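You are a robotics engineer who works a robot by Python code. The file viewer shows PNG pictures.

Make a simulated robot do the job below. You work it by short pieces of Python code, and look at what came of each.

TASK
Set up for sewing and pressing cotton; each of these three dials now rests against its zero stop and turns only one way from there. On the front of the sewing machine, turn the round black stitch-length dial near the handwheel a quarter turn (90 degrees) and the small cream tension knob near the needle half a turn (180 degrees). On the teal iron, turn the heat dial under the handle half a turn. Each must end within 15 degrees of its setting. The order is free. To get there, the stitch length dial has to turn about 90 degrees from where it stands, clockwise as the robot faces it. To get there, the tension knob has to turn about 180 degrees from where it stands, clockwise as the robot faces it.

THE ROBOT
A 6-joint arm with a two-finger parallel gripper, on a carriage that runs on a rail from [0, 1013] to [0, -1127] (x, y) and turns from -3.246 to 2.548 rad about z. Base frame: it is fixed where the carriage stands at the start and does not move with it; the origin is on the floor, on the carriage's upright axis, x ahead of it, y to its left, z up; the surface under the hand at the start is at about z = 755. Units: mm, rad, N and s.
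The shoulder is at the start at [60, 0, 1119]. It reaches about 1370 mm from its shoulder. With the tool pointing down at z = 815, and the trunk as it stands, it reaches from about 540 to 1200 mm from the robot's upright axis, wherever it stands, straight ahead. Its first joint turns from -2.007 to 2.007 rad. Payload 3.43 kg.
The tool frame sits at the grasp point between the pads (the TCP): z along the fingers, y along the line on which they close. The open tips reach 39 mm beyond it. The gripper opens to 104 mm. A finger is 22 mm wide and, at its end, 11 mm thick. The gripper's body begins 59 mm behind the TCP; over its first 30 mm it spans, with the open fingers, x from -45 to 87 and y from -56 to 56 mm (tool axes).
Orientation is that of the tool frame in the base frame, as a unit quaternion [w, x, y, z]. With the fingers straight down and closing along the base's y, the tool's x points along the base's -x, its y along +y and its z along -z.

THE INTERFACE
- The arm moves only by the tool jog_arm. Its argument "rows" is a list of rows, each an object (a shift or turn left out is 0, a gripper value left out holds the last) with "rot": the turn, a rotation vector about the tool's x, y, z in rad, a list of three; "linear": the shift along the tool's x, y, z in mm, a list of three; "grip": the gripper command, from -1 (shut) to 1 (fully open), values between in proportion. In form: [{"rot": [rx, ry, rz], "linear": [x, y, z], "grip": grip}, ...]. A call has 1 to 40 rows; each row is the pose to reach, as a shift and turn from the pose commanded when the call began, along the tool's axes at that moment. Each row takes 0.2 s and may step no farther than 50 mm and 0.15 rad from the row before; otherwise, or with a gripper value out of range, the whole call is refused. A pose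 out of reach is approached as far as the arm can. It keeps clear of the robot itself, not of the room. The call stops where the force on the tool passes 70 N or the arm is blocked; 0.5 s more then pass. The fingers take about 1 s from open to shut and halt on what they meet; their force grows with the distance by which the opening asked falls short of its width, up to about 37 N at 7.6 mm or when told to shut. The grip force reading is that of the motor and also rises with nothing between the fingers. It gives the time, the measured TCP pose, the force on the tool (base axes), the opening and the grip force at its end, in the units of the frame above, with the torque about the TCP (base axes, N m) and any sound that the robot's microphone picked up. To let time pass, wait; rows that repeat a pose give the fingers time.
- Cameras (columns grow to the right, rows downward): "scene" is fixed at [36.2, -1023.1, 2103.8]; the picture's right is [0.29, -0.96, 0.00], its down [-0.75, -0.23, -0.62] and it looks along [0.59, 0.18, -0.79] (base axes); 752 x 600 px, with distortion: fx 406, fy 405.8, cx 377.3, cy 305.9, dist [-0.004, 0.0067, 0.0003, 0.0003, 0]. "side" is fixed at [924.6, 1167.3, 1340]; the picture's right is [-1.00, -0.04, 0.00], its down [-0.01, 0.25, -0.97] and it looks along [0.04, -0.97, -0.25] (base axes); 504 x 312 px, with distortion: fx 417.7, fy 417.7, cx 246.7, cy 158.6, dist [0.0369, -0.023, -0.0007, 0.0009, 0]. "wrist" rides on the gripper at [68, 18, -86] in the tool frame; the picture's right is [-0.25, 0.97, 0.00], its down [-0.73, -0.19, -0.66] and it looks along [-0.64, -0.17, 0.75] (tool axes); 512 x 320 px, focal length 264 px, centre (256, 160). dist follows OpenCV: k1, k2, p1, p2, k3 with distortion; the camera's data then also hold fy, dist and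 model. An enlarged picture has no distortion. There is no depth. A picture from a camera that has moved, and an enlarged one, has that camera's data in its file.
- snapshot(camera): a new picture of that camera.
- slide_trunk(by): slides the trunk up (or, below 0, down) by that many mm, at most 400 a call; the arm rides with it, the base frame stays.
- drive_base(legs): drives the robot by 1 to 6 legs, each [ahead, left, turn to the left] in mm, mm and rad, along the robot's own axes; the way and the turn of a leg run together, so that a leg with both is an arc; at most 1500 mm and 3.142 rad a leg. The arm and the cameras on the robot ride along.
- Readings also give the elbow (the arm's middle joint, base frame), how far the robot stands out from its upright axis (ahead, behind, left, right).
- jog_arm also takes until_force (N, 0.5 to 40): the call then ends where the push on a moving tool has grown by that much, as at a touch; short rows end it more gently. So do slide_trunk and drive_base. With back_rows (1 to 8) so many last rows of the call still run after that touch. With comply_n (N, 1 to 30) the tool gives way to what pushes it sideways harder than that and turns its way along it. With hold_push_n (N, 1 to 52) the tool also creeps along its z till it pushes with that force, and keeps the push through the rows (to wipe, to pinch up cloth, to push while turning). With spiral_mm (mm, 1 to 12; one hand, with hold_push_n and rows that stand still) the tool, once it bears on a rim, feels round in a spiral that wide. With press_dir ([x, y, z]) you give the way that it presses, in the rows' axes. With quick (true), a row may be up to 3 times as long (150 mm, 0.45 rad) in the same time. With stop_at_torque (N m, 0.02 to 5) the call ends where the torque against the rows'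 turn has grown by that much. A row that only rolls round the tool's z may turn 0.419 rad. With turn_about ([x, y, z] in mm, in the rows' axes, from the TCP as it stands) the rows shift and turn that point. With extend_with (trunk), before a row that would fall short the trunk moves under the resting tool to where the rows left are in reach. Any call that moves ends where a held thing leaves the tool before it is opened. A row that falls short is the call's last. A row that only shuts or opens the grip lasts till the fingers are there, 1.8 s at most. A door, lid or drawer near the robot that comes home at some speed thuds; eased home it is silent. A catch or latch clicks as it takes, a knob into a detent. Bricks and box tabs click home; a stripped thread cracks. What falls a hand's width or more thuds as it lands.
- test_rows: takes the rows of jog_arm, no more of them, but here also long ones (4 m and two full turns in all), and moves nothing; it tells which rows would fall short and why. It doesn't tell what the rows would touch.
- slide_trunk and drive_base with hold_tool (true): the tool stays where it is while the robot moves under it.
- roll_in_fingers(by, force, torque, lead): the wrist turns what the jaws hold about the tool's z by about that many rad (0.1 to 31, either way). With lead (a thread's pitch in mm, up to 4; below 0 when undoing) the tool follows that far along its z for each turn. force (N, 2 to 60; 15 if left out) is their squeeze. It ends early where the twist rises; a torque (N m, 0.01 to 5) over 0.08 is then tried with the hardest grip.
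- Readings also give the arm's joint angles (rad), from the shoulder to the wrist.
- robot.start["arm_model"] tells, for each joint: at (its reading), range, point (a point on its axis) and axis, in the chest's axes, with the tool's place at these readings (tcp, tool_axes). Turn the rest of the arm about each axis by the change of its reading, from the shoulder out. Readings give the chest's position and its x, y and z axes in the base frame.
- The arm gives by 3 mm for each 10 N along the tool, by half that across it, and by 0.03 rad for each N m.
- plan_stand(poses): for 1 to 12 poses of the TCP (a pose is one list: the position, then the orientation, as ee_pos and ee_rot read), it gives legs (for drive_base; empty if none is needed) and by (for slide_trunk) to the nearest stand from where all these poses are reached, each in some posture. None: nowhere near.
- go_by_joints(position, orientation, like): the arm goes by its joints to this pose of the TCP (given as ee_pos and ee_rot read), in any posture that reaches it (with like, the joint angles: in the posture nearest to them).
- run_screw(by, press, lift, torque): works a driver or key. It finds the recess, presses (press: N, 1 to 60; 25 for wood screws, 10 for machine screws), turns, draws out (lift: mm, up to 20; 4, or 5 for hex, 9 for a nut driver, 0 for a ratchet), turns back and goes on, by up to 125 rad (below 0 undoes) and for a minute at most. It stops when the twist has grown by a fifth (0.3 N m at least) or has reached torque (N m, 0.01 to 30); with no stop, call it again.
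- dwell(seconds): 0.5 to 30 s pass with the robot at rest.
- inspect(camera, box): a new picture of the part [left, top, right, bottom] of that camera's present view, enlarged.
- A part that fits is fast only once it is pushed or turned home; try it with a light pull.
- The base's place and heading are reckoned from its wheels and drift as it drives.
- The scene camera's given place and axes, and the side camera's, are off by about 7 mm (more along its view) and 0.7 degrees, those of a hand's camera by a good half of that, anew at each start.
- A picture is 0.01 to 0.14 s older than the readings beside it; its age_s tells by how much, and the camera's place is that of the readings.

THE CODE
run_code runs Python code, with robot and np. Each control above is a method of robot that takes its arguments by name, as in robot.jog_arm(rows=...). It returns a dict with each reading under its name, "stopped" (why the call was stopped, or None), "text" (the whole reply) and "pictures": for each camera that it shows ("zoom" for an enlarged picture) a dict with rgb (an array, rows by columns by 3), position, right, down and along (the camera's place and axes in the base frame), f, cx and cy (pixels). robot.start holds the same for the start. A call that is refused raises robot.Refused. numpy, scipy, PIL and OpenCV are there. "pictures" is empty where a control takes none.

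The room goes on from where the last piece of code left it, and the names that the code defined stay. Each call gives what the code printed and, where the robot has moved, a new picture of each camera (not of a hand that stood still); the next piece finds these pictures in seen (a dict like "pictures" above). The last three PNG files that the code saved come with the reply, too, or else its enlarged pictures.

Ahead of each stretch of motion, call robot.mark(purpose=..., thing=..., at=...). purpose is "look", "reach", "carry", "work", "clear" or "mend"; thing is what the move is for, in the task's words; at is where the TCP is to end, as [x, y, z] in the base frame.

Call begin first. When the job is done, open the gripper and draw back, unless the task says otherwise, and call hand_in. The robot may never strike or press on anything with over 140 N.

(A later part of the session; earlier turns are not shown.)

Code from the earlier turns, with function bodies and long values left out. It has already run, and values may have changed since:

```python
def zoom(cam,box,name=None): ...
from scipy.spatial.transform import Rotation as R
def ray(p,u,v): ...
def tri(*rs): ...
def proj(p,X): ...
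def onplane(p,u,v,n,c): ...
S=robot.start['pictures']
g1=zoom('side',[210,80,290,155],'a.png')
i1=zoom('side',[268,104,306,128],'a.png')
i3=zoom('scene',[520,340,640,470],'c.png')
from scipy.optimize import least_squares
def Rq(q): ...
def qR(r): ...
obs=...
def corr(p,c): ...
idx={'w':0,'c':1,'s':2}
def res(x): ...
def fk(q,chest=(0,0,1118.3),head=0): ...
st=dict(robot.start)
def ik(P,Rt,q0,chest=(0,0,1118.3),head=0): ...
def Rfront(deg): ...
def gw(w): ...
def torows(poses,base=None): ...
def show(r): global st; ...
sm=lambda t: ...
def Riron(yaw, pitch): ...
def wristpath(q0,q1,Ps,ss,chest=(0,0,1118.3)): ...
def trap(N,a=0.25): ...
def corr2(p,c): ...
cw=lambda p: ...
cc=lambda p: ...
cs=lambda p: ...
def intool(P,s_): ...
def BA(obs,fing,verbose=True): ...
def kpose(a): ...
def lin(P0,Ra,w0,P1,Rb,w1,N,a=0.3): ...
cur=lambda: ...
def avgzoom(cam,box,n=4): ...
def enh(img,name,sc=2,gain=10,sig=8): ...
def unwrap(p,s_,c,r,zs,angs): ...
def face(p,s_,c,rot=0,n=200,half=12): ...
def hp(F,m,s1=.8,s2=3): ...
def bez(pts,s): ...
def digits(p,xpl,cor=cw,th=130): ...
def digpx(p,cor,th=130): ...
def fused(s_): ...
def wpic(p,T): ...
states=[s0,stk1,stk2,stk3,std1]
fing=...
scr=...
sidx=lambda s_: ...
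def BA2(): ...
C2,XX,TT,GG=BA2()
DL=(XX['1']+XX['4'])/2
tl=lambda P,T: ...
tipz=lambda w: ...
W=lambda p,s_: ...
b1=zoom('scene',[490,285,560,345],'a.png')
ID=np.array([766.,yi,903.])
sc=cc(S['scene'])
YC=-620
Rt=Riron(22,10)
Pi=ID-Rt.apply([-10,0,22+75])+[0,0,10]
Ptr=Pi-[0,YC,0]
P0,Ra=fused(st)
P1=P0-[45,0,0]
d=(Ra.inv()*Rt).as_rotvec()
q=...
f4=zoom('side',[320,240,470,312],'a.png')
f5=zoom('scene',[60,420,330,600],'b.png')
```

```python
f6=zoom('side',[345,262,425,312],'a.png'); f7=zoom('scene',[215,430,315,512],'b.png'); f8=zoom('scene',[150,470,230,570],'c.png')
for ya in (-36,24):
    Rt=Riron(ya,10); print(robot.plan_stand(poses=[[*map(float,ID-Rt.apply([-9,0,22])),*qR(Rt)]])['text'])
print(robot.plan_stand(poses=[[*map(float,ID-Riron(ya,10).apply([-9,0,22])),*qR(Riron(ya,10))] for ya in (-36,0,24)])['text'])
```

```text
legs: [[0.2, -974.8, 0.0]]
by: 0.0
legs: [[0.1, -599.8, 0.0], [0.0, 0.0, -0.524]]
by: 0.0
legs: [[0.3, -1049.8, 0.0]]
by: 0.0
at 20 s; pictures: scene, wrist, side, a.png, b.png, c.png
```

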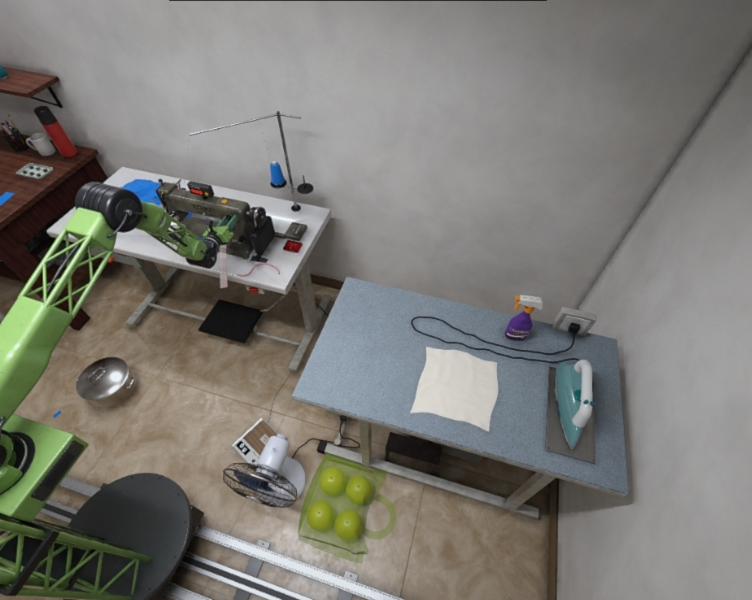

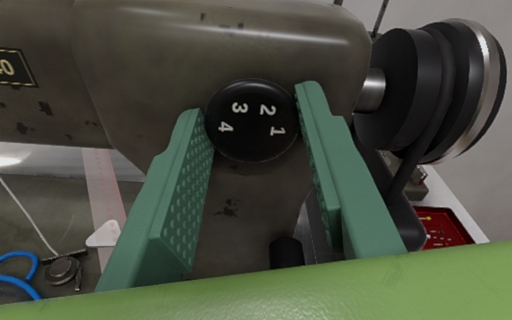

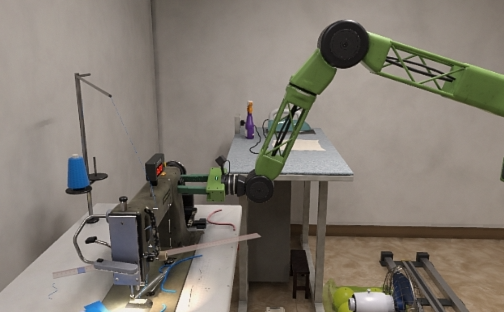

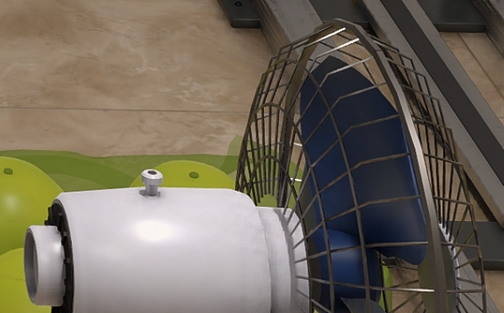

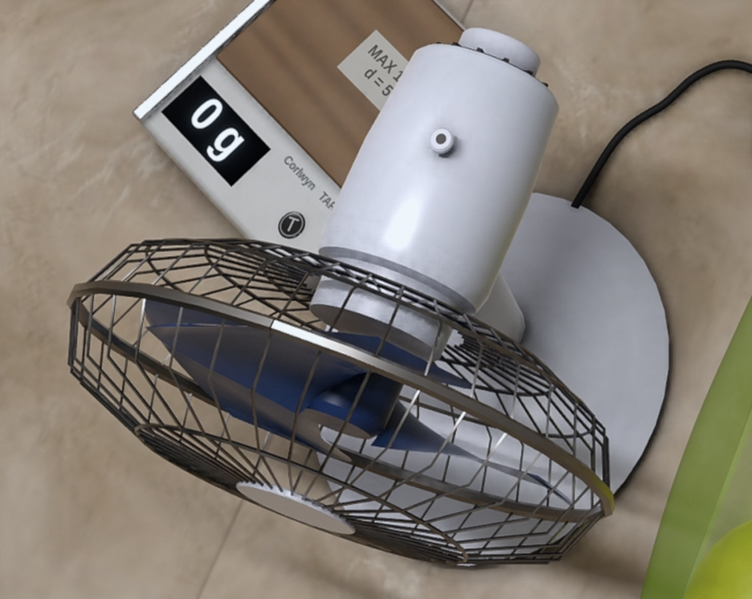

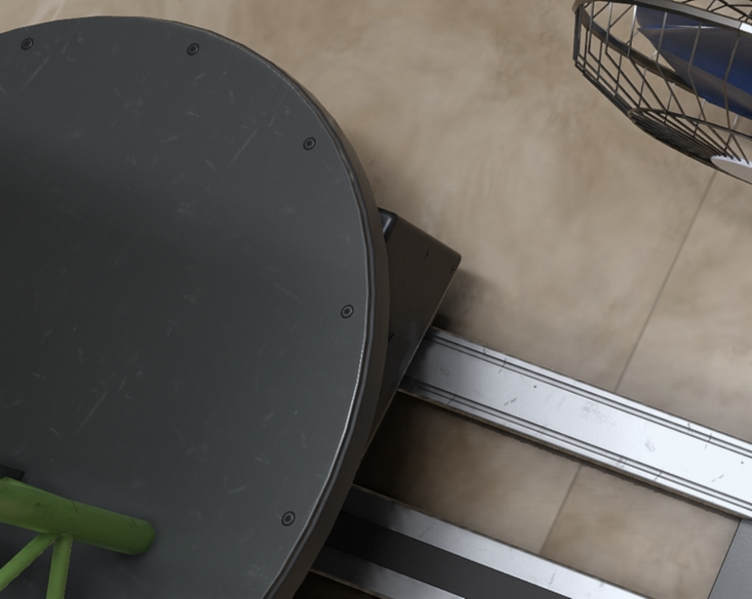

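```python
print('cap',tri(ray(cc(f7),296,508),ray(cs(f6),462,280)))
for z in (250,200): print(z,[onplane(cc(f7),u,v,[0,0,1],z) for u,v in [(140,440),(240,492),(300,525),(350,538),(400,556),(470,567),(558,560),(610,515)]])
P=np.array([onplane(cc(f8),u,v,[0,0,1],248) for u,v in [(27,44),(193,49),(309,143),(347,312),(289,518)]]); print(P)
s=np.linalg.lstsq(np.c_[2*P[:,:2],np.ones(len(P))],(P[:,:2]**2).sum(1),rcond=None)[0]; print(s[:2],np.sqrt(s[2]+s[:2]@s[:2]))
print('disc edge',[onplane(cc(f8),u,v,[0,0,1],248) for u,v in [(100,16),(160,19),(200,29),(250,51),(300,87)]])
```

```text
cap (array([ 262.9, -429.7,  273.3]), [7.0, 7.0])
250 [array([ 279.3, -321.2,  250. ]), array([ 270.8, -390.1,  250. ]), array([ 264.9, -431.3,  250. ]), array([ 267. , -461.7,  250. ]), array([ 266.6, -493.2,  250. ]), array([ 272.8, -533.8,  250. ]), array([ 290.6, -580.1,  250. ]), array([ 320.9, -598.9,  250. ])]
200 [array([ 285.9, -302.3,  200. ]), array([ 277.2, -373.1,  200. ]), array([ 271.1, -415.4,  200. ]), array([ 273.2, -446.6,  200. ]), array([ 272.9, -479. ,  200. ]), array([ 279.3, -520.6,  200. ]), array([ 297.5, -568.2,  200. ]), array([ 328.6, -587.5,  200. ])]
[[ 200.5  122.1  248. ]
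 [ 232.     5.8  248. ]
 [ 201.  -110.   248. ]
 [ 115.4 -195.7  248. ]
 [  -0.1 -227.1  248. ]]
[-0.8805  5.6929] 232.70237965724752
disc edge [array([232.3,  83.9, 248. ]), array([243. ,  41.1, 248. ]), array([245.4,   9.3, 248. ]), array([242.6, -34.2, 248. ]), array([231.7, -82.6, 248. ])]
at 20 s; pictures: none, as the robot has not moved
```

```python
def travel(YC,yaw,standoff=85,up=8):
    Rt=Riron(yaw,10); Pi=ID-Rt.apply([-10,0,22+standoff])+[0,0,up]; Ptr=Pi-[0,YC,0]
    P0,Ra=fused(st); P1=P0-[40,0,0]; out=[]
    for s in trap(24,.25):
        P=bez([P1,P1+[-160,-20,30],Ptr+[0,350,60],Ptr],s)
        Rr=R.from_rotvec([0,0,np.radians(-90+yaw)*s])*R.from_rotvec([0,np.radians(10)*s,0])*Rfront(-19.5*(1-s**2))
        out.append((P,Rr,None))
    return [(P1,Ra,None)]+out
for YC in (-600,-650,-700):
    ps=travel(YC,10)
    q=np.array(st['joint angles']); mx=0
    for P,Rr,_ in ps:
        q,c=ik(P,Rr,q); mx=max(mx,q[6])
    ex=[(ID-Riron(a,10).apply([-9,0,22])-[0,YC,0],Riron(a,10),None) for a in (20,22,24,26,10,0,-10,-20,-30,-36,-40)]
    print(YC,round(mx,2),len(ps),robot.test_rows(rows=torows(ps+ex,fused(st)))['text'])
print(max(np.linalg.norm(a[0]-b[0]) for a,b in zip(ps,ps[1:])))
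```

```text
-600 2.94 25 would fall short: row 16, 17, 18, 19, 20, 21, 22, 23, 24, 25, 26, 27, 28, 29, 30, 31, 32, 33, 34, 35, 36 (row 16: the arm would meet the robot's body; short by 32.0 mm and 0.035 rad; no clear posture reaches the last pose from here; with extend_with the robot looks for a place from which the rows are in reach)
-650 2.96 25 would fall short: row 17, 18, 19, 20, 21, 22, 23, 24, 25, 26, 27, 28, 29, 30, 31, 32, 33, 34, 35, 36 (row 17: the arm would meet the robot's body; short by 41.0 mm and 0.052 rad; no clear posture reaches the last pose from here; with extend_with the robot looks for a place from which the rows are in reach)
-700 2.98 25 would fall short: row 18, 19, 20, 21, 22, 23, 24, 25, 26, 27, 28, 29, 30, 31, 32, 33, 34, 35, 36 (row 18: the arm would meet the robot's body; short by 43.0 mm and 0.07 rad; no clear posture reaches the last pose from here; with extend_with the robot looks for a place from which the rows are in reach)
54.19441622895259
at 20 s; pictures: scene, wrist, side
```

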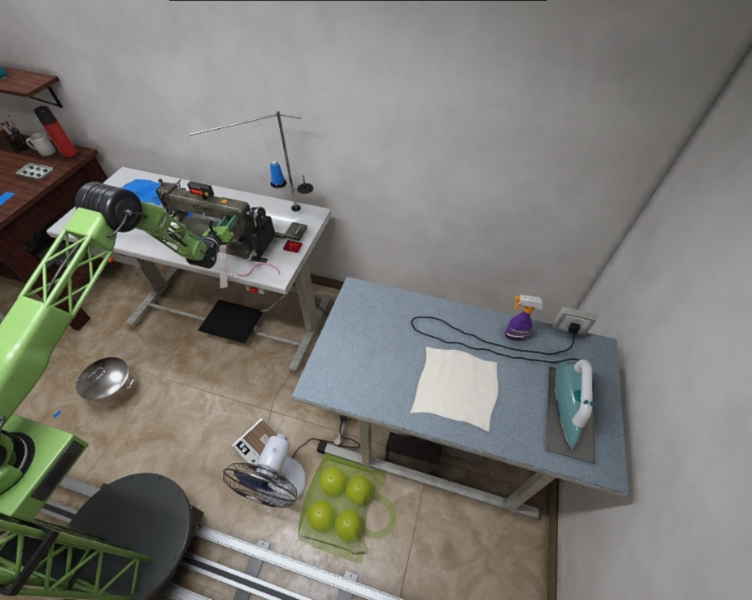

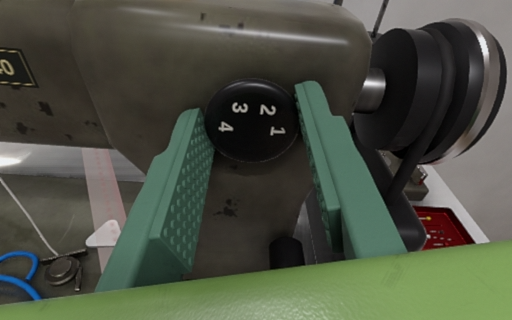

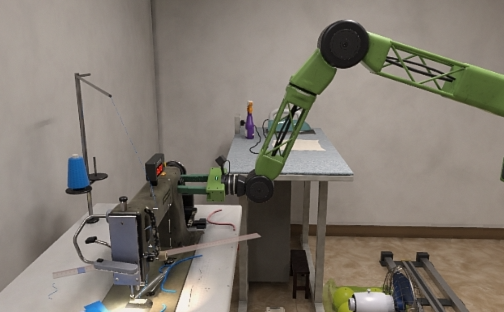

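```python
HD=-0.75
def tocar(P,Rr,YC,HD):
    h=R.from_rotvec([0,0,-HD]); return h.apply(np.array(P)-[0,YC,0]),h*Rr
def travel(YC,yaw,standoff=95,up=5,N=10):
    Rt=Riron(yaw,10); Pi=ID-Rt.apply([-10,0,22+standoff])+[0,0,up]; Ptr,Rtr=tocar(Pi,Rt,YC,HD)
    P0,Ra=fused(st); out=[]; d=(Ra.inv()*Rtr).as_rotvec()
    for s in trap(N,.25):
        out.append((bez([P0,P0+[-70,0,0],P0+[-90,0,0],Ptr],s),Ra*R.from_rotvec(d*max(0,(s-.15)/.85)),56))
    return out,Pi
for YC in (-560,-590,-620):
    ps,Pi=travel(YC,15)
    ex=[(*tocar(ID-Riron(a,10).apply([-9,0,22]),Riron(a,10),YC,HD),None) for a in (20,10,0,-10,-20,-30,-36,-20,0,20,22,24,26,28,30)]
    q=np.array(st['joint angles']); qs=[]
    for P,Rr,_ in ps+ex:
        q,c=ik(P,Rr,q); qs.append(q)
    print(YC,ps[-1][0],Pi,np.min(qs,0).round(2),np.max(qs,0).round(2),robot.test_rows(rows=torows(ps+ex,fused(st)))['text'])
for P,Rr,_ in ps: print(P.round(0),[(P+Rr.apply([0,s*40,31])).round(0) for s in (1,-1)])
print([round((a[1].inv()*b[1]).magnitude(),3) for a,b in zip(ps,ps[1:])])
```

```text
-560 [1096.8224  -96.6862  938.1649] [  736.6277 -1378.3809   938.1649] [-0.07  1.11  0.    0.67 -0.04 -1.43  2.11] [ 0.1   1.45  0.    1.74  1.69 -0.91  3.02] every row is in reach
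-590 [1076.3732  -74.7356  938.1649] [  736.6277 -1378.3809   938.1649] [-0.09  1.1   0.    0.79 -0.04 -1.44  2.18] [ 0.08  1.41  0.    1.76  1.69 -0.96  3.02] every row is in reach
-620 [1055.9241  -52.7849  938.1649] [  736.6277 -1378.3809   938.1649] [-0.11  1.09  0.    0.89 -0.04 -1.45  2.25] [ 0.05  1.37  0.    1.77  1.7  -1.01  3.03] every row is in reach
[1141.  -32.  940.] [array([1172.,  -70.,  954.]), array([1172.,    5.,  927.])]
[1126.  -32.  940.] [array([1157.,  -70.,  954.]), array([1157.,    5.,  927.])]
[1105.  -33.  940.] [array([1133.,  -73.,  952.]), array([1138.,    3.,  928.])]
[1088.  -33.  940.] [array([1113.,  -76.,  949.]), array([1124.,    0.,  929.])]
[1075.  -35.  940.] [array([1096.,  -80.,  946.]), array([1114.,   -4.,  931.])]
[1066.  -38.  940.] [array([1083.,  -85.,  943.]), array([1108.,  -10.,  932.])]
[1060.  -41.  939.] [array([1073.,  -90.,  939.]), array([1104.,  -17.,  932.])]
[1057.  -47.  939.] [array([1065.,  -97.,  936.]), array([1103.,  -26.,  933.])]
[1056.  -51.  938.] [array([1062., -101.,  934.]), array([1103.,  -33.,  933.])]
[1056.  -53.  938.] [array([1061., -103.,  933.]), array([1103.,  -35.,  933.])]
[0.0, 0.072, 0.108, 0.108, 0.108, 0.108, 0.108, 0.065, 0.022]
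at 20 s; pictures: scene, wrist, side
```

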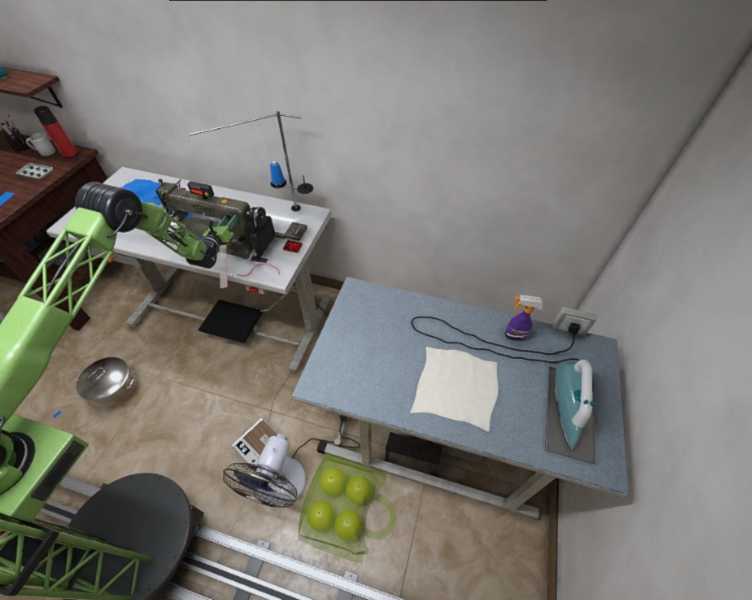

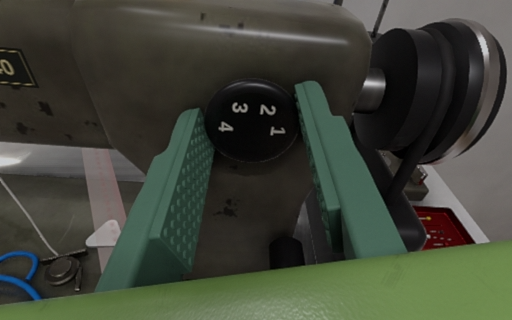

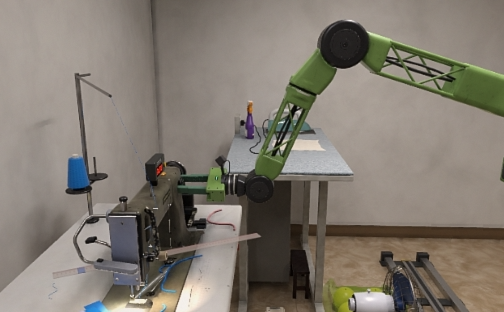

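```python
YC=-605
ps,Pi=travel(YC,18,standoff=110,up=8)
F=fused(st)
robot.mark(purpose='clear',thing='stitch-length dial',at=[float(a) for a in ps[-1][0]])
show(robot.jog_arm(rows=torows([(F[0],F[1],56)]+ps,F))); stt1=st
d10=zoom('scene',[210,200,260,250],'a.png')
print(digits(d10,DL[0],cc)-DL)
F=fused(st)
for s in np.linspace(0,1,11):
    h=R.from_rotvec([0,0,HD*s]); print([(h.apply(F[0]+F[1].apply(t))+[0,YC*s,0]).round(0) for t in ([0,-40,31],[0,-56,-59],[90,18,-86])])
```

```text
{'stopped': None, 'time': 23.3, 'ee_pos': [1049.4, -60.6, 943.0], 'ee_rot': [0.16, 0.744, -0.191, 0.62], 'contact_force': [1.0, 0.2, -0.2], 'ft_torque': [-0.02, 0.01, 0.01], 'grip_width': 55.5, 'grip_force': 0.1, 'joint angles': [-0.051, 1.07, 0.0, 1.778, 0.606, -1.145, 2.972]}
["joints allow a turn about the tool's z of: [0.0, -5.934]"]
[[  0.0158   6.0998  10.3015]
 [  0.0158  -5.8002  10.4015]
 [  0.0158  12.0998   0.0015]
 [  0.0158 -11.3002   0.0015]]
[array([1095.,  -41.,  938.]), array([1025.,   16.,  954.]), array([ 981.,  -43., 1047.])]
[array([1089., -183.,  938.]), array([1024., -121.,  954.]), array([ 975., -177., 1047.])]
[array([1077., -325.,  938.]), array([1016., -258.,  954.]), array([ 963., -311., 1047.])]
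[array([1058., -465.,  938.]), array([1003., -394.,  954.]), array([ 946., -443., 1047.])]
[array([1034., -604.,  938.]), array([ 984., -530.,  954.]), array([ 924., -573., 1047.])]
[array([1004., -741.,  938.]), array([ 960., -663.,  954.]), array([ 896., -702., 1047.])]
[array([ 968., -876.,  938.]), array([ 930., -794.,  954.]), array([ 864., -829., 1047.])]
[array([  927., -1008.,   938.]), array([ 895., -923.,  954.]), array([ 827., -953., 1047.])]
[array([  881., -1136.,   938.]), array([  855., -1050.,   954.]), array([  785., -1074.,  1047.])]
[array([  830., -1261.,   938.]), array([  811., -1173.,   954.]), array([  738., -1191.,  1047.])]
[array([  774., -1381.,   938.]), array([  761., -1292.,   954.]), array([  688., -1305.,  1047.])]
at 23 s; pictures: scene, wrist, side, a.png
```

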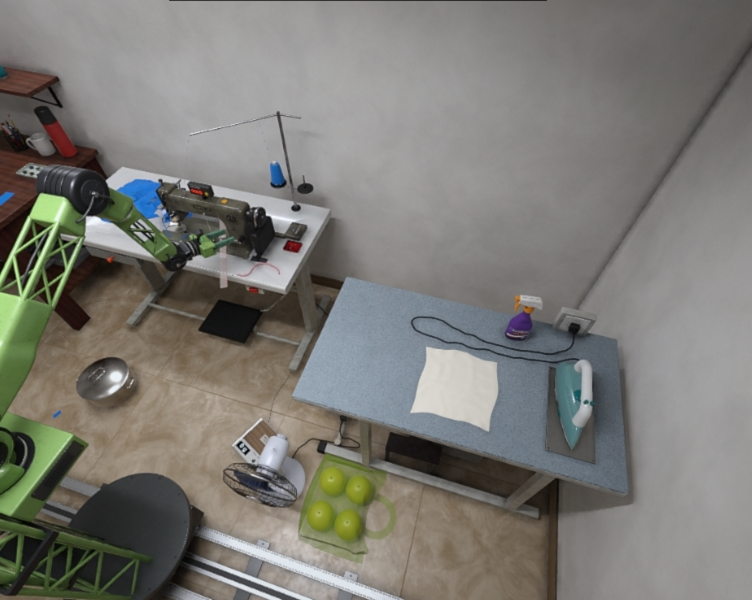

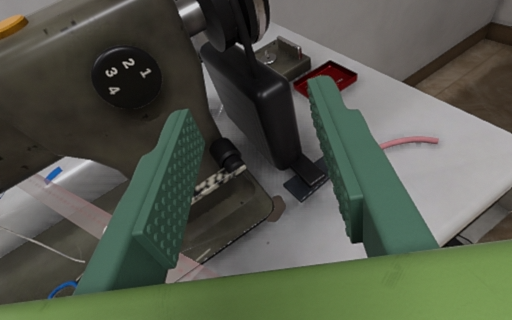

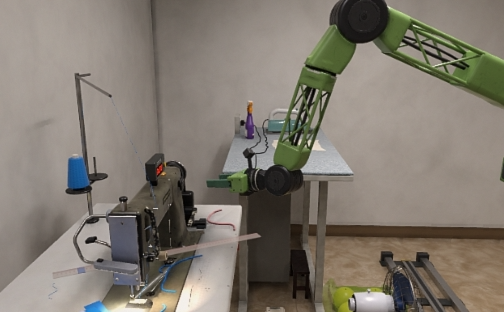

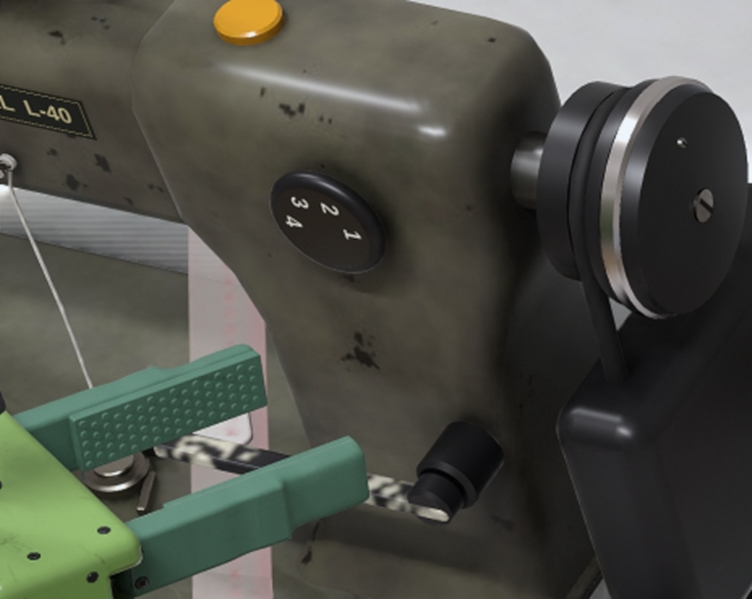

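```python
k=np.sinc(HD/2/np.pi); leg=[float(-YC*np.sin(-HD/2)/k),float(YC*np.cos(HD/2)/k),HD]; print(leg)
robot.mark(purpose='reach',thing='heat dial of the iron',at=[float(a) for a in Pi])
r=show(robot.drive_base(legs=[leg])); print(r['text']); sti1=st
j1=zoom('wrist',[128,0,384,160],'a.png'); j2=zoom('scene',[500,345,620,440],'b.png'); j3=zoom('scene',[215,430,315,512],'c.png')
```

```text
[226.87500000000003, -576.3711443174079, -0.75]
{'stopped': None, 'time': 27.1, 'ee_pos': [726.4, -1374.7, 943.5], 'ee_rot': [0.378, 0.62, -0.453, 0.517], 'contact_force': [-0.1, -0.6, -0.3], 'ft_torque': [-0.01, -0.02, 0.01], 'grip_width': 55.5, 'grip_force': 0.0, 'joint angles': [-0.052, 1.072, 0.0, 1.775, 0.616, -1.143, 2.969]}
time: 27.1
ee_pos: [726.4, -1374.7, 943.5]
ee_rot: [0.378, 0.62, -0.453, 0.517]
contact_force: [-0.1, -0.6, -0.3]
ft_torque: [-0.01, -0.02, 0.01]
grip_width: 55.5
grip_force: 0.0
joint angles: [-0.052, 1.072, 0.0, 1.775, 0.616, -1.143, 2.969]
elbow: [526.2, -1056.4, 1406.9]
trunk travel left (down, up): [-734.0, 256.0]
robot x, y, heading: [-0.6, -614.5, -0.752]
stands out: [1096.0, 1365.0, 1449.0, 636.0]
chest position: [0.5, -613.6, 1119.5]
chest axes: [[0.7312, -0.6822, 0.0], [0.6822, 0.7312, 0.0], [0.0, 0.0, 1.0]]
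at 27 s; pictures: scene, wrist, side, a.png, b.png, c.png
```

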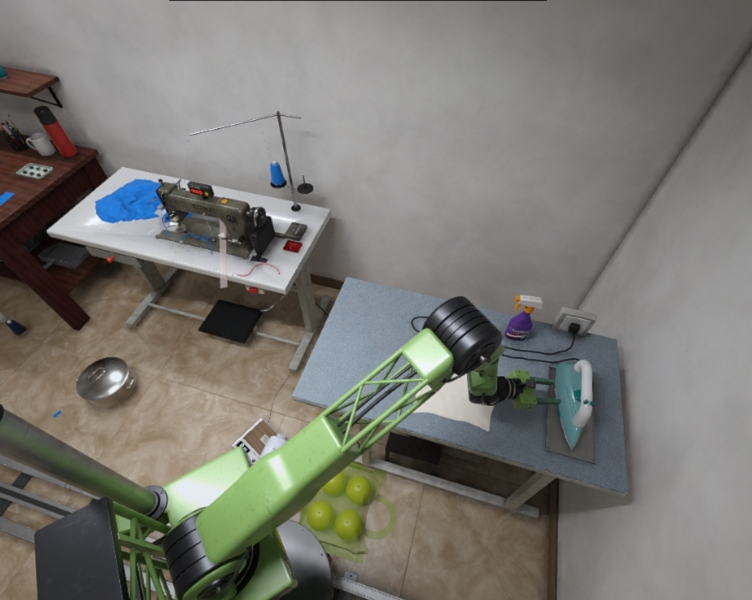

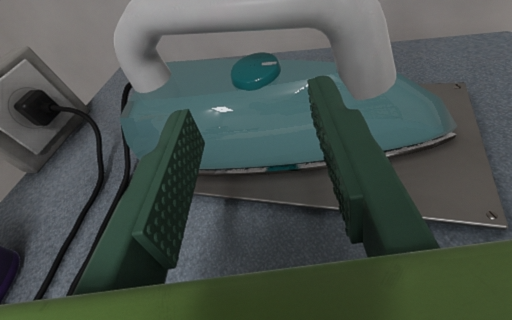

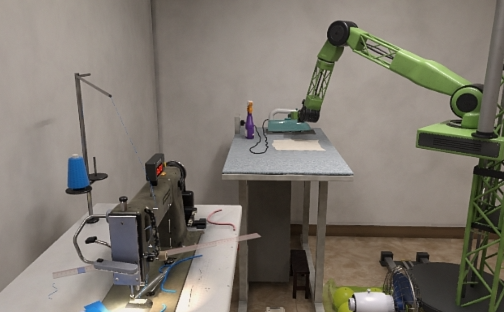

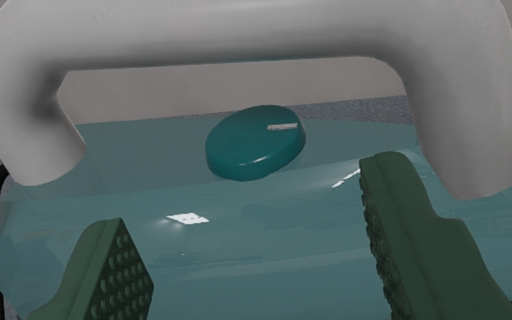

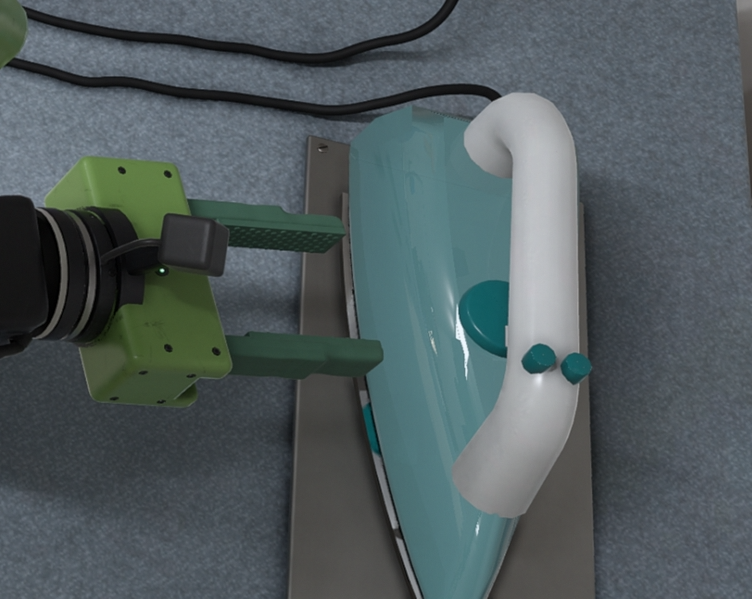

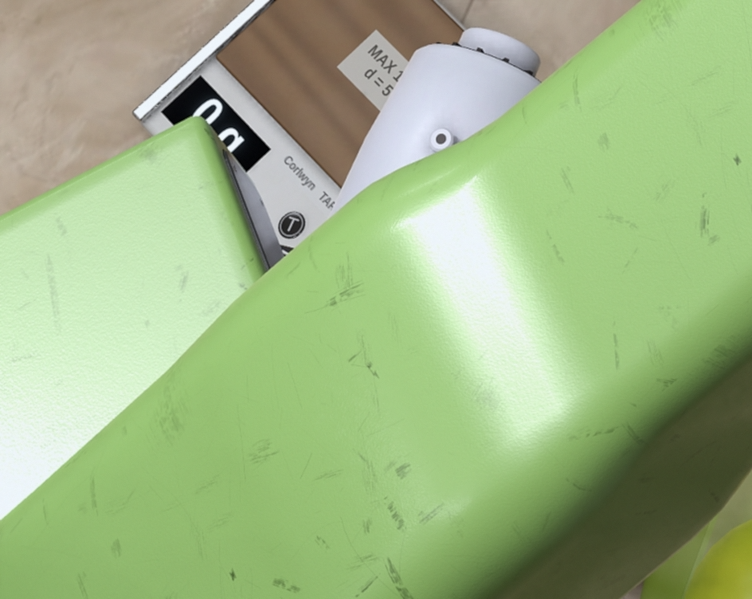

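```python
j4=zoom('wrist',[216,46,296,96],'a.png'); j5=zoom('wrist',[432,180,512,230],'b.png'); j6=zoom('wrist',[410,70,506,145],'c.png')
```

```text
at 27 s; pictures: a.png, b.png, c.png
```

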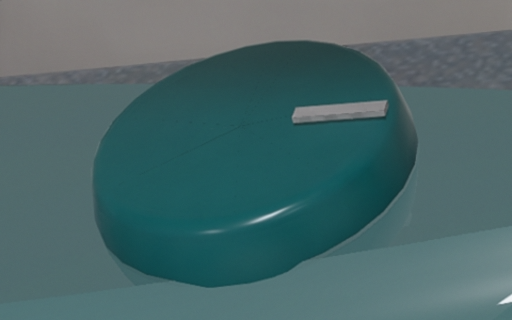

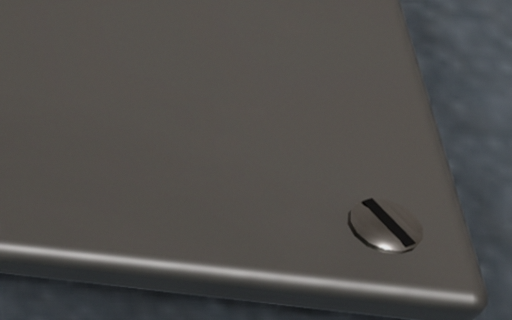

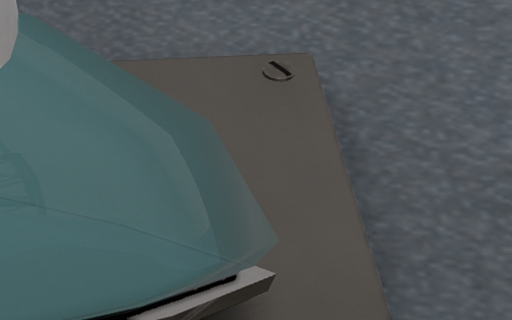

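```python
j7=zoom('scene',[505,362,570,414],'a.png'); j8=zoom('side',[275,98,335,135],'b.png'); j9=zoom('scene',[570,386,595,406],'c.png')
```

```text
at 27 s; pictures: a.png, b.png, c.png
```

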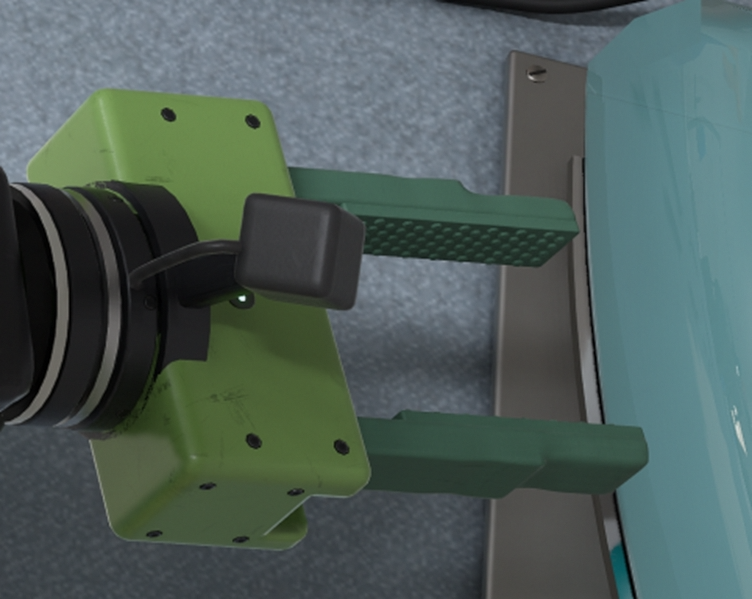

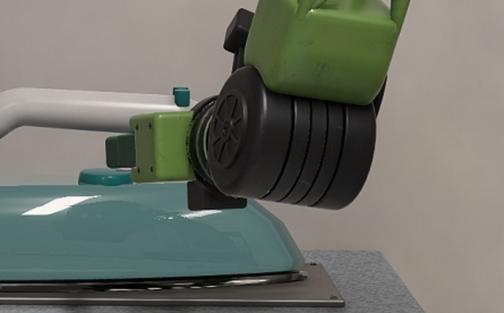

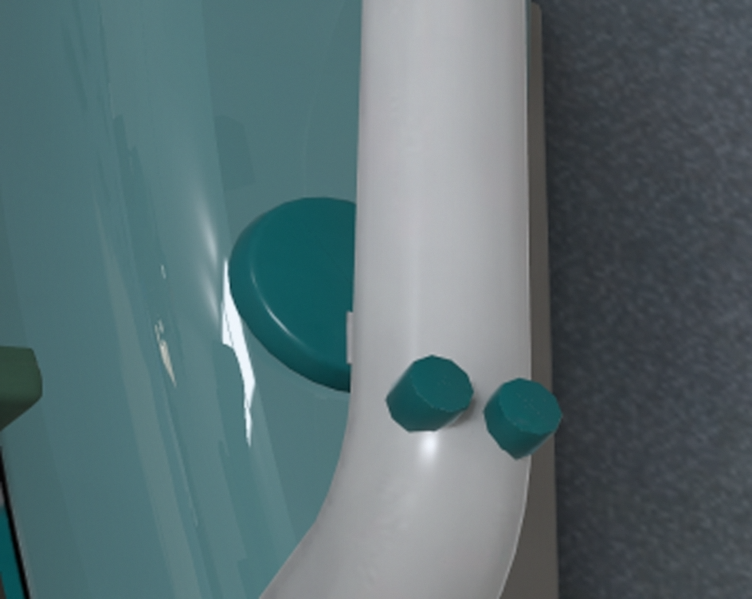

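```python
states.append(sti1)
for p in (j1,j4,j5,j6): p['si']=5
obs['is1']=obs['is1']+[('c',j7,536,73)]
obs['is2']=obs['is2']+[('w',j5,387,222),('s',j8,334,298)]
obs['is3']=[('w',j6,279,69),('c',i3,436,555),('s',j8,312,265)]
obs['pi']=[('w',j4,293,117),('c',j9,349,313)]
obs['po']=[('w',j4,385,110),('c',j9,349,363)]
obs['tip']=[('w',j6,275,274),('c',i3,337,506)]
scr+=[('c',j7,207,486,sti1,1,1,0),('c',j7,296,492,sti1,1,1,1),('c',j7,153,534,sti1,-1,1,0),('c',j7,241,539,sti1,-1,1,1),
('s',j8,139,127,sti1,1,-1,1),('s',j8,151,125,sti1,1,-1,0),('s',j8,140,170,sti1,-1,-1,1),('s',j8,152,169,sti1,-1,-1,0)]
fing+=[('c',j7,579,230,sti1,1,-1),('c',j7,542,266,sti1,-1,-1),('w',j1,120,218,sti1,1,-1),('w',j1,359,160,sti1,1,1)]
def BA3():
    names=list(obs); ns=len(states); n0=29+6*ns; F=[fused(a) for a in states]
    X0=np.array([XX[n] if n in XX else tri(*[ray(p,u,v) for c,p,u,v in obs[n]])[0] for n in names])
    def poses_(x):
        T=[(f[0]+e[:3],f[1]*R.from_rotvec(e[3:])) for f,e in zip(F,x[29:n0].reshape(-1,6))]
        h=R.from_rotvec([0,0,x[28]]); o=np.array([0,-613.6,0])
        return T[:5]+[(o+h.apply(p-o)+[x[26],x[27],0],h*r) for p,r in T[5:]]
    def res(x):
        C=x[:18].reshape(3,6); g=x[18:26]; X=x[n0:].reshape(-1,3); o=[]; T=poses_(x); cache={}
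        def cam(c,p):
            if id(p) not in cache: cache[id(p)]=corr2(wpic(p,T[p['si']]) if c=='w' else p,C[idx[c]])
            return cache[id(p)]
        for n,P in zip(names,X):
            for c,p,u,v in obs[n]:
                o+=list((proj(cam(c,p),P)-[u,v])/np.hypot(1.,p['f']*0.2/np.linalg.norm(P-p['position'])))
        for c,p,u,v,s_,sx,sy in fing:
            t=T[sidx(s_)]; P=t[0]+t[1].apply([sx*(11+g[0]),sy*(s_['grip_width']/2+g[1]),39+g[2]+g[7]*(s_['grip_width']-104)])
            o+=list((proj(cam(c,p),P)-[u,v])/np.hypot(1.5,p['f']*0.4/np.linalg.norm(P-p['position'])))
        for c,p,u,v,s_,sx,sy,fr in scr:
            t=T[sidx(s_)]; P=t[0]+t[1].apply([sx*(15+g[3]),sy*(56+g[4]),-70+g[5] if fr else -95+g[6]])
            o+=list((proj(cam(c,p),P)-[u,v])/1.)
        for i,s in enumerate([.55,1,1]):
            o+=list(C[i,:3]/(np.array([5,5,10])*s))+list(C[i,3:]/(0.009*s))
        o+=list(g/[1,3,1.5,10,10,10,10,.3])+list(x[26:29]/[5,12,.012])
        o+=list((x[29:n0].reshape(-1,6)/[.6,.6,.6,.0012,.0012,.0012]).ravel())
        return np.array(o)
    x0=np.r_[C2.ravel(),GG,np.zeros(3+6*ns),X0.ravel()]
    sol=least_squares(res,x0,x_scale='jac',max_nfev=15)
    sd=np.sqrt(np.diag(np.linalg.inv(sol.jac.T@sol.jac)))
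    X=dict(zip(names,sol.x[n0:].reshape(-1,3)))
    print(sol.x[:18].reshape(3,6),sol.x[18:29]); print(sd[:6],sd[18:29]); print(sol.x[29:n0].reshape(-1,6)); print(np.abs(sol.fun).max(),sol.fun.std(),sd[-9:])
    return sol.x[:18].reshape(3,6),X,poses_(sol.x),sol.x[18:26],sol.x[26:29]
C2,XX,TT,GG,DR=BA3()
for n in ['ib1','ib2','is1','is2','is3','pi','po','tip']: print(n,XX[n].round(1),tl(XX[n],TT[5]))
print(TT[5][0],fused(sti1)[0])
```

```text
[[ 1.649  -0.7959  4.8935  0.0027  0.0023  0.0038]
 [-3.0506  3.7989  2.7573 -0.0088  0.0109  0.0004]
 [ 0.0638  6.2051  2.1294  0.0009  0.0017  0.0011]] [-0.4046  0.9545  0.3353  0.0173 -0.0701 -8.7681 -8.3236  0.1781 -1.5361 -1.5016  0.0022]
[0.2731 0.539  0.6142 0.002  0.0017 0.0015] [0.1339 0.1442 0.6095 0.0984 0.2127 0.5865 0.6126 0.0076 1.8932 3.3422 0.0025]
[[ 0.0467  0.1885 -0.0581 -0.0011  0.0008 -0.0005]
 [-0.0565  0.0552 -0.3982  0.0003  0.     -0.0003]
 [-0.1185  0.179   0.0116  0.     -0.      0.    ]
 [-0.1017 -0.2295  0.2101 -0.     -0.      0.    ]
 [ 0.295  -0.2333  0.3346  0.0007  0.      0.0001]
 [-0.0221 -0.0037  0.0321  0.0003 -0.      0.0009]]
1.7757224415376966 0.5010619110285319 [2.2979 3.0478 0.8979 2.276  3.0452 0.8781 2.2055 3.1414 1.1231]
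ib1 [  709.5 -1479.9   972. ] [45.45 48.01 88.79]
ib2 [  710.2 -1496.5   971.2] [ 47.61  52.43 104.78]
is1 [  893.1 -1421.7   825.2] [ -98.75 -144.55  116.04]
is2 [  598.3 -1421.6   825.9] [-114.37  136.01   27.18]
is3 [  598.8 -1555.8   825.4] [-91.79 176.64 153.14]
pi [  758.5 -1488.5   908.8] [-12.5    4.03 123.06]
po [  746.8 -1488.3   908.9] [-13.04  15.05 119.36]
tip [  610.4 -1489.3   831.1] [-96.99 145.22  93.25]
[  725.9711 -1374.2095   943.3068] [  725.8467 -1374.3132   943.2748]
at 27 s; pictures: none, as the robot has not moved
```

```python
wj4=cw(wpic(j4,TT[5])); wj1=cw(wpic(j1,TT[5]))
sil=[(wj4,u,v) for u,v in [(94,180),(100,145),(130,104),(180,69),(240,47),(290,41),(340,45),(378,63),(398,86),(415,130),(97,220)]]+[(cc(j9),u,v) for u,v in [(355,202),(320,197),(280,205),(250,224),(232,255),(230,280),(240,315),(262,346),(300,376),(340,390)]]+[(cs(i1),u,v) for u,v in [(217,199),(301.5,199),(259,180.5)]]
def sdf(P,x):
    r=np.hypot(P[:,0]-x[0],P[:,1]-x[1]); a=r-(x[3]-x[4]); b=P[:,2]-(x[2]-x[4])
    return np.maximum(np.minimum(np.maximum(a,b),0)+np.hypot(np.maximum(a,0),np.maximum(b,0))-x[4],900-P[:,2])
def rs(x):
    o=[]
    for p,u,v in sil:
        O,d=ray(p,u,v); t=(np.array([765,-1489,904])-O)@d+np.linspace(-30,30,1201); o.append(sdf(O+t[:,None]*d,x).min())
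    return np.r_[o,(x[2]-908.2)*.5]
s=least_squares(rs,[765,-1489,908,20.5,3]); print(s.x,s.fun.round(2)); dx=s.x
def oncyl(p,u,v,c,r):
    O,d=ray(p,u,v); e=O[:2]-c[:2]; a=d[:2]@d[:2]; b=e@d[:2]; q=b*b-a*(e@e-r*r)
    return (O+d*(-b-np.sqrt(max(q,0)))/a).round(1)
print('base line',[oncyl(wj4,u,v,dx,dx[3]) for u,v in [(105,246),(150,276),(215,286),(270,278),(310,259),(360,232),(405,186),(417,155)]])
print('top edge near',[onplane(wj4,u,v,[0,0,1],900.5) for u,v in [(0,302),(512,231)]],'far',[onplane(wj4,u,v,[0,0,1],900.5) for u,v in [(0,85),(512,90)]])
print('front post',[onplane(wj1,u,v,[0,0,1],900) for u,v in [(420,150),(450,192),(470,199),(505,190)]],'rear',[onplane(wj1,u,v,[0,0,1],900) for u,v in [(86,150),(70,172),(30,185)]])
print('front post scene',[onplane(cc(j2),u,v,[0,0,1],899) for u,v in [(453,470),(462,495),(490,514),(526,514)]])
print([onplane(cs(i1),u,v,[0,1,0],dx[1]) for u,v in [(259,122),(86,195),(8,195),(372,132),(382,160),(388,200),(468,210)]])
```

```text
[  765.6879 -1488.9829   908.6604    20.5813     4.8263] [-0.24  0.12  0.12  0.07 -0.01 -0.15 -0.02 -0.05 -0.17  0.17  0.34  0.33  0.02 -0.29  0.09 -0.06 -0.08 -0.04 -0.08 -0.04 -0.23 -0.29  0.34  0.09
  0.23]
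base line [array([  783.9, -1478.2,   899.1]), array([  774.9, -1470.6,   900. ]), array([  765.7, -1468.4,   899.8]), array([  758.9, -1469.5,   899.8]), array([  754.3, -1471.9,   900.5]), array([  749.1, -1476.7,   900.3]), array([  745.4, -1485.5,   900.1]), array([  745.4, -1492.5,   899.5])]
top edge near [array([  794.1, -1466.2,   900.5]), array([  730.4, -1475.2,   900.5])] far [array([  812.4, -1515.1,   900.5]), array([  735.1, -1503.5,   900.5])]
front post [array([  701.1, -1481.5,   900. ]), array([  689.9, -1458.4,   900. ]), array([  683.8, -1454.7,   900. ]), array([  673.6, -1458.6,   900. ])] rear [array([  853.9, -1496.2,   900. ]), array([  854.4, -1480.1,   900. ]), array([  872.8, -1472. ,   900. ])]
front post scene [array([  677. , -1466.6,   899. ]), array([  665. , -1470.9,   899. ]), array([  659., -1484.,   899.]), array([  664.1, -1500.8,   899. ])]
[array([  766.4, -1489. ,   940.1]), array([  850.1, -1489. ,   903.7]), array([  888.4, -1489. ,   903.5]), array([  711.3, -1489. ,   935.5]), array([  706. , -1489. ,   921.7]), array([  702.5, -1489. ,   902. ]), array([  663.3, -1489. ,   897.3])]
at 27 s; pictures: none, as the robot has not moved
```

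```python
F=fused(st)
IC=F[0]+F[1].apply(TT[5][1].inv().apply(np.array([dx[0],dx[1],900.])-TT[5][0])); print(IC)
def ipose(yaw,h=2.2,c=None):
    c=IC if c is None else c
    Rt=Riron(yaw,10); fw=Riron(yaw,0).apply([0,0,1])
    return c+fw*6.5+[0,0,h]-Rt.apply([-11,0,tipz(39)]),Rt
Pg,Rg=ipose(24)
poses=[]
d=(F[1].inv()*Rg).as_rotvec()
for s in trap(10,.3):
    poses.append((bez([F[0],Pg-Rg.apply([0,0,50])+[0,0,3],Pg],s),F[1]*R.from_rotvec(d*s),55.5-3.5*s))
q=np.array(st['joint angles'])
for P,Rr,_ in poses+[(*ipose(a),None) for a in (0,-36)]:
    q,c=ik(P,Rr,q,st['chest position'],-0.7508); print(P.round(1),q.round(3))
t=robot.test_rows(rows=torows(poses+[(*ipose(a),None) for a in (10,0,-10,-20,-30,-36)],F))['text']; print(t)
if t.startswith('every'):
    robot.mark(purpose='reach',thing='heat dial of the iron',at=[float(a) for a in Pg])
    show(robot.jog_arm(rows=torows(poses,F))); sti2=st; CMD=(Pg,Rg)
    F2=fused(st); print(F2[0]-Pg,(Rg.inv()*F2[1]).as_rotvec())
    m1=zoom('wrist',[168,70,328,170],'a.png'); m2=zoom('scene',[545,370,610,422],'b.png'); m3=zoom('side',[268,104,306,128],'c.png')
```

```text
[  765.2597 -1489.1918   899.9689]
[  726.4 -1376.8   942.6] [-0.05   1.074  0.     1.769  0.611 -1.14   2.969]
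[  728.2 -1384.3   940.7] [-0.042  1.08   0.     1.755  0.597 -1.131  2.968]
[  731.3 -1396.6   937.5] [-0.03   1.09   0.     1.731  0.574 -1.115  2.966]
[  735.3 -1411.1   933.7] [-0.017  1.101  0.     1.7    0.547 -1.096  2.964]
[  739.7 -1425.2   930. ] [-0.005  1.114  0.     1.669  0.521 -1.075  2.963]
[  744.4 -1439.    926.4] [ 0.007  1.126  0.     1.637  0.496 -1.054  2.962]
[  749.5 -1452.5   922.9] [ 0.018  1.139  0.     1.604  0.471 -1.032  2.961]
[  753.9 -1463.5   920. ] [ 0.026  1.15   0.     1.575  0.452 -1.013  2.961]
[  756.7 -1470.    918.3] [ 0.031  1.156  0.     1.558  0.44  -1.002  2.961]
[  757.7 -1472.1   917.8] [ 0.032  1.158  0.     1.552  0.436 -0.998  2.961]
[  765.3 -1470.5   917.8] [-0.053  1.205  0.     1.387  1.034 -1.071  2.668]
[  776.2 -1474.1   917.8] [-0.102  1.377  0.     0.869  1.695 -1.446  2.237]
every row is in reach
{'stopped': None, 'time': 29.3, 'ee_pos': [758.1, -1472.2, 918.8], 'ee_rot': [0.352, 0.642, -0.416, 0.539], 'contact_force': [-0.7, 1.1, 0.1], 'ft_torque': [-0.01, 0.0, 0.02], 'grip_width': 52.2, 'grip_force': 0.1, 'joint angles': [0.031, 1.157, 0.0, 1.55, 0.436, -0.998, 2.957]}
["joints allow a turn about the tool's z of: [0.0, -5.934]"]
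[ 1.2763 -0.1586  1.8418] [ 0.0003  0.0029 -0.0035]
at 29 s; pictures: scene, wrist, side, a.png, b.png, c.png
```

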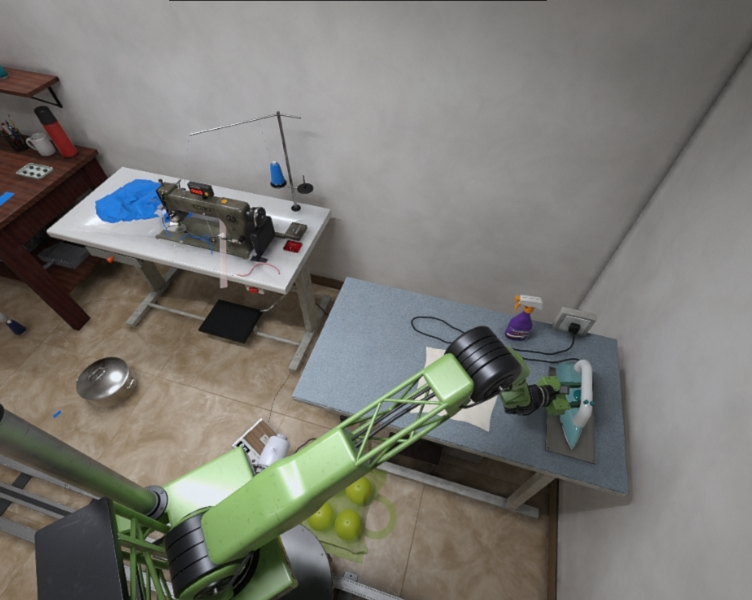

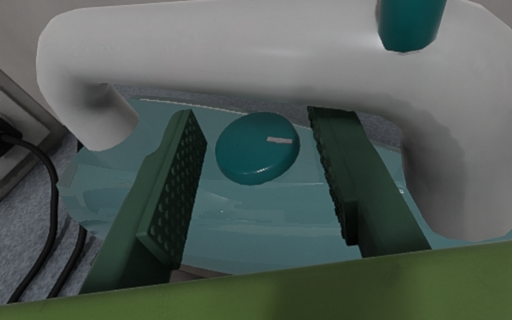

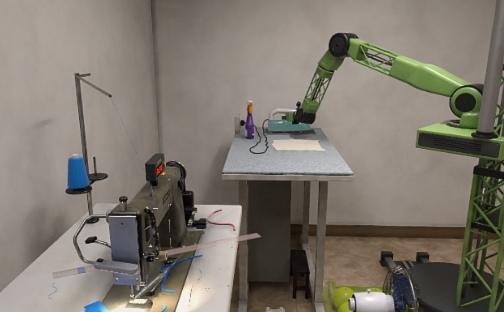

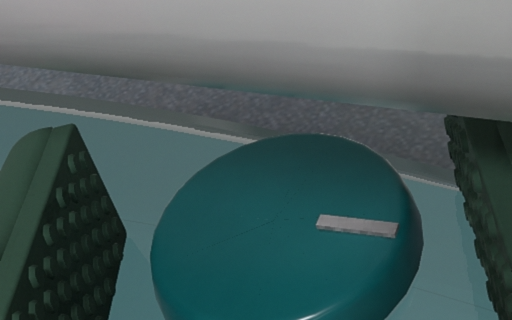

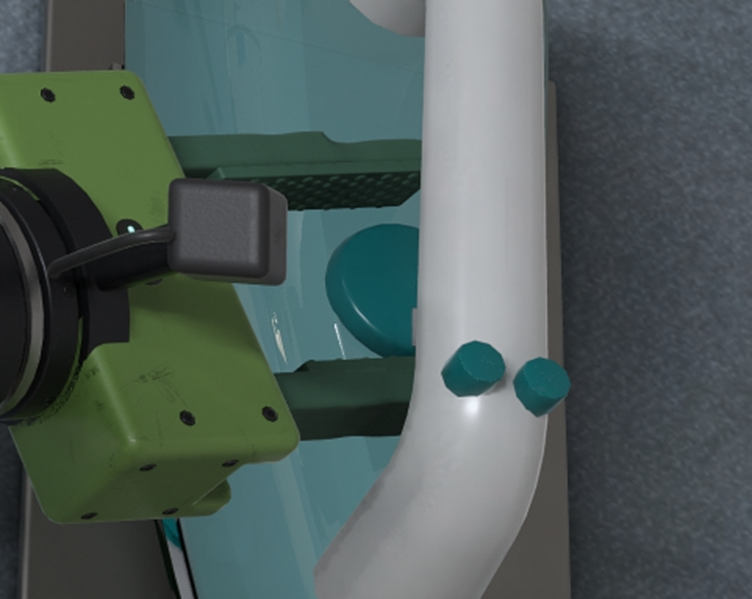

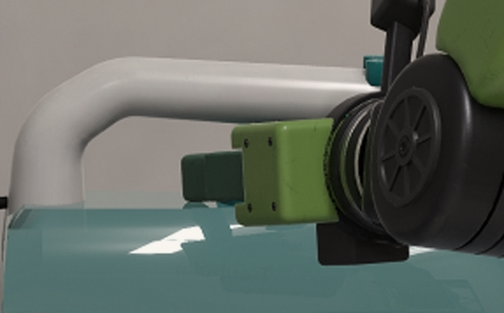

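```python
states.append(sti2); m1['si']=6
obs['pi']=obs['pi']+[('w',m1,317,225)]; obs['po']=obs['po']+[('w',m1,396,233)]
scr+=[('c',m2,148,467,sti2,1,1,0),('c',m2,229,463,sti2,1,1,1),('c',m2,90,515,sti2,-1,1,0),('c',m2,170,511,sti2,-1,1,1),
('s',m3,246,143,sti2,1,-1,1),('s',m3,274,141,sti2,1,-1,0),('s',m3,247,208,sti2,-1,-1,1),('s',m3,275,206,sti2,-1,-1,0)]
fing+=[('c',m2,403,205,sti2,-1,-1),('w',m1,74,124,sti2,1,-1),('w',m1,127,233,sti2,-1,-1)]
C2,XX,TT,GG,DR=BA3()
for n in ['pi','po']: print(n,XX[n].round(1))
m4=zoom('wrist',[178,100,338,200],'a.png')
wj4=cw(wpic(j4,TT[5])); wm1=cw(wpic(m1,TT[6]))
sil=[(wj4,u,v) for u,v in [(94,180),(100,145),(130,104),(180,69),(240,47),(290,41),(340,45),(378,63),(398,86),(415,130),(97,220)]]+[(cc(j9),u,v) for u,v in [(355,202),(320,197),(280,205),(250,224),(232,255),(230,280),(240,315),(262,346),(300,376),(340,390)]]+[(cs(i1),u,v) for u,v in [(217,199),(301.5,199),(259,180.5)]]+[(wm1,u,v) for u,v in [(151,258),(305,134),(423,235)]]
s=least_squares(rs,dx); dx=s.x; print(dx,s.fun.round(2))
T=TT[6]; ICw=np.array([dx[0],dx[1],dx[2]-8.7])
print('corners',[(T[0]+T[1].apply([-11,sy*27,tipz(52)])-ICw).round(2) for sy in (1,-1)])
Pw,Rw=ipose(24,2.2,ICw); print('error',T[0]-Pw,T[1].inv().apply(T[0]-Pw),(Rw.inv()*T[1]).as_rotvec())
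print(st['chest position'],st['chest axes'],T[0],fused(st)[0])
```

```text
[[ 1.7496 -0.5831  4.7349  0.0034  0.0017  0.0034]
 [-2.683   3.3462  3.1326 -0.0091  0.0106  0.0005]
 [-0.3533  6.6425  2.4282  0.0014  0.0021  0.0007]] [-0.4294  0.9783  0.2108  0.006  -0.0833 -8.8787 -8.3936  0.1783 -1.4614 -0.4417  0.0007]
[0.2551 0.4936 0.597  0.0018 0.0016 0.0014] [0.1232 0.1384 0.5992 0.0842 0.1861 0.5697 0.5944 0.0075 1.7422 3.2269 0.0022]
[[ 0.1003  0.1849 -0.1907 -0.0011  0.0008 -0.0005]
 [-0.0728  0.0991 -0.3605  0.0002 -0.     -0.0003]
 [-0.1238  0.1782  0.0532  0.     -0.      0.    ]
 [-0.105  -0.2312  0.1989 -0.     -0.      0.    ]
 [ 0.2509 -0.2702  0.395   0.0008  0.      0.0001]
 [ 0.6542  0.3155  0.7681  0.0007 -0.      0.0008]
 [-0.6752 -0.3166 -0.7273 -0.0001  0.0004  0.0003]]
3.3609960570798307 0.5765487137921442 [2.2018 2.8747 0.7395 2.1822 2.8729 0.7168 2.1467 2.9699 0.9829]
pi [  757.8 -1487.7   909.9]
po [  746.1 -1487.6   910.1]
[  765.2195 -1488.6517   909.3159    20.5758     4.4222] [-0.37  0.01  0.07  0.08  0.02 -0.12  0.01 -0.02 -0.12  0.28  0.27  0.19 -0.02 -0.19  0.34  0.03 -0.1  -0.16 -0.27 -0.3  -0.52 -0.35  0.4   0.29
  0.18  0.    0.23  0.56]
corners [array([-21.3 , -20.06,   2.43]), array([28.  ,  1.97,  2.27])]
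error [-0.2484 -0.952   0.4675] [0.5897 0.6167 0.6772] [ 0.0009  0.0033 -0.0033]
[0.4, -614.0, 1119.5] [[0.7311, -0.6823, 0.0], [0.6823, 0.7311, 0.0001], [-0.0001, 0.0, 1.0]] [  757.3764 -1472.5459   918.8916] [  758.9414 -1472.2925   919.6189]
at 29 s; pictures: a.png
```

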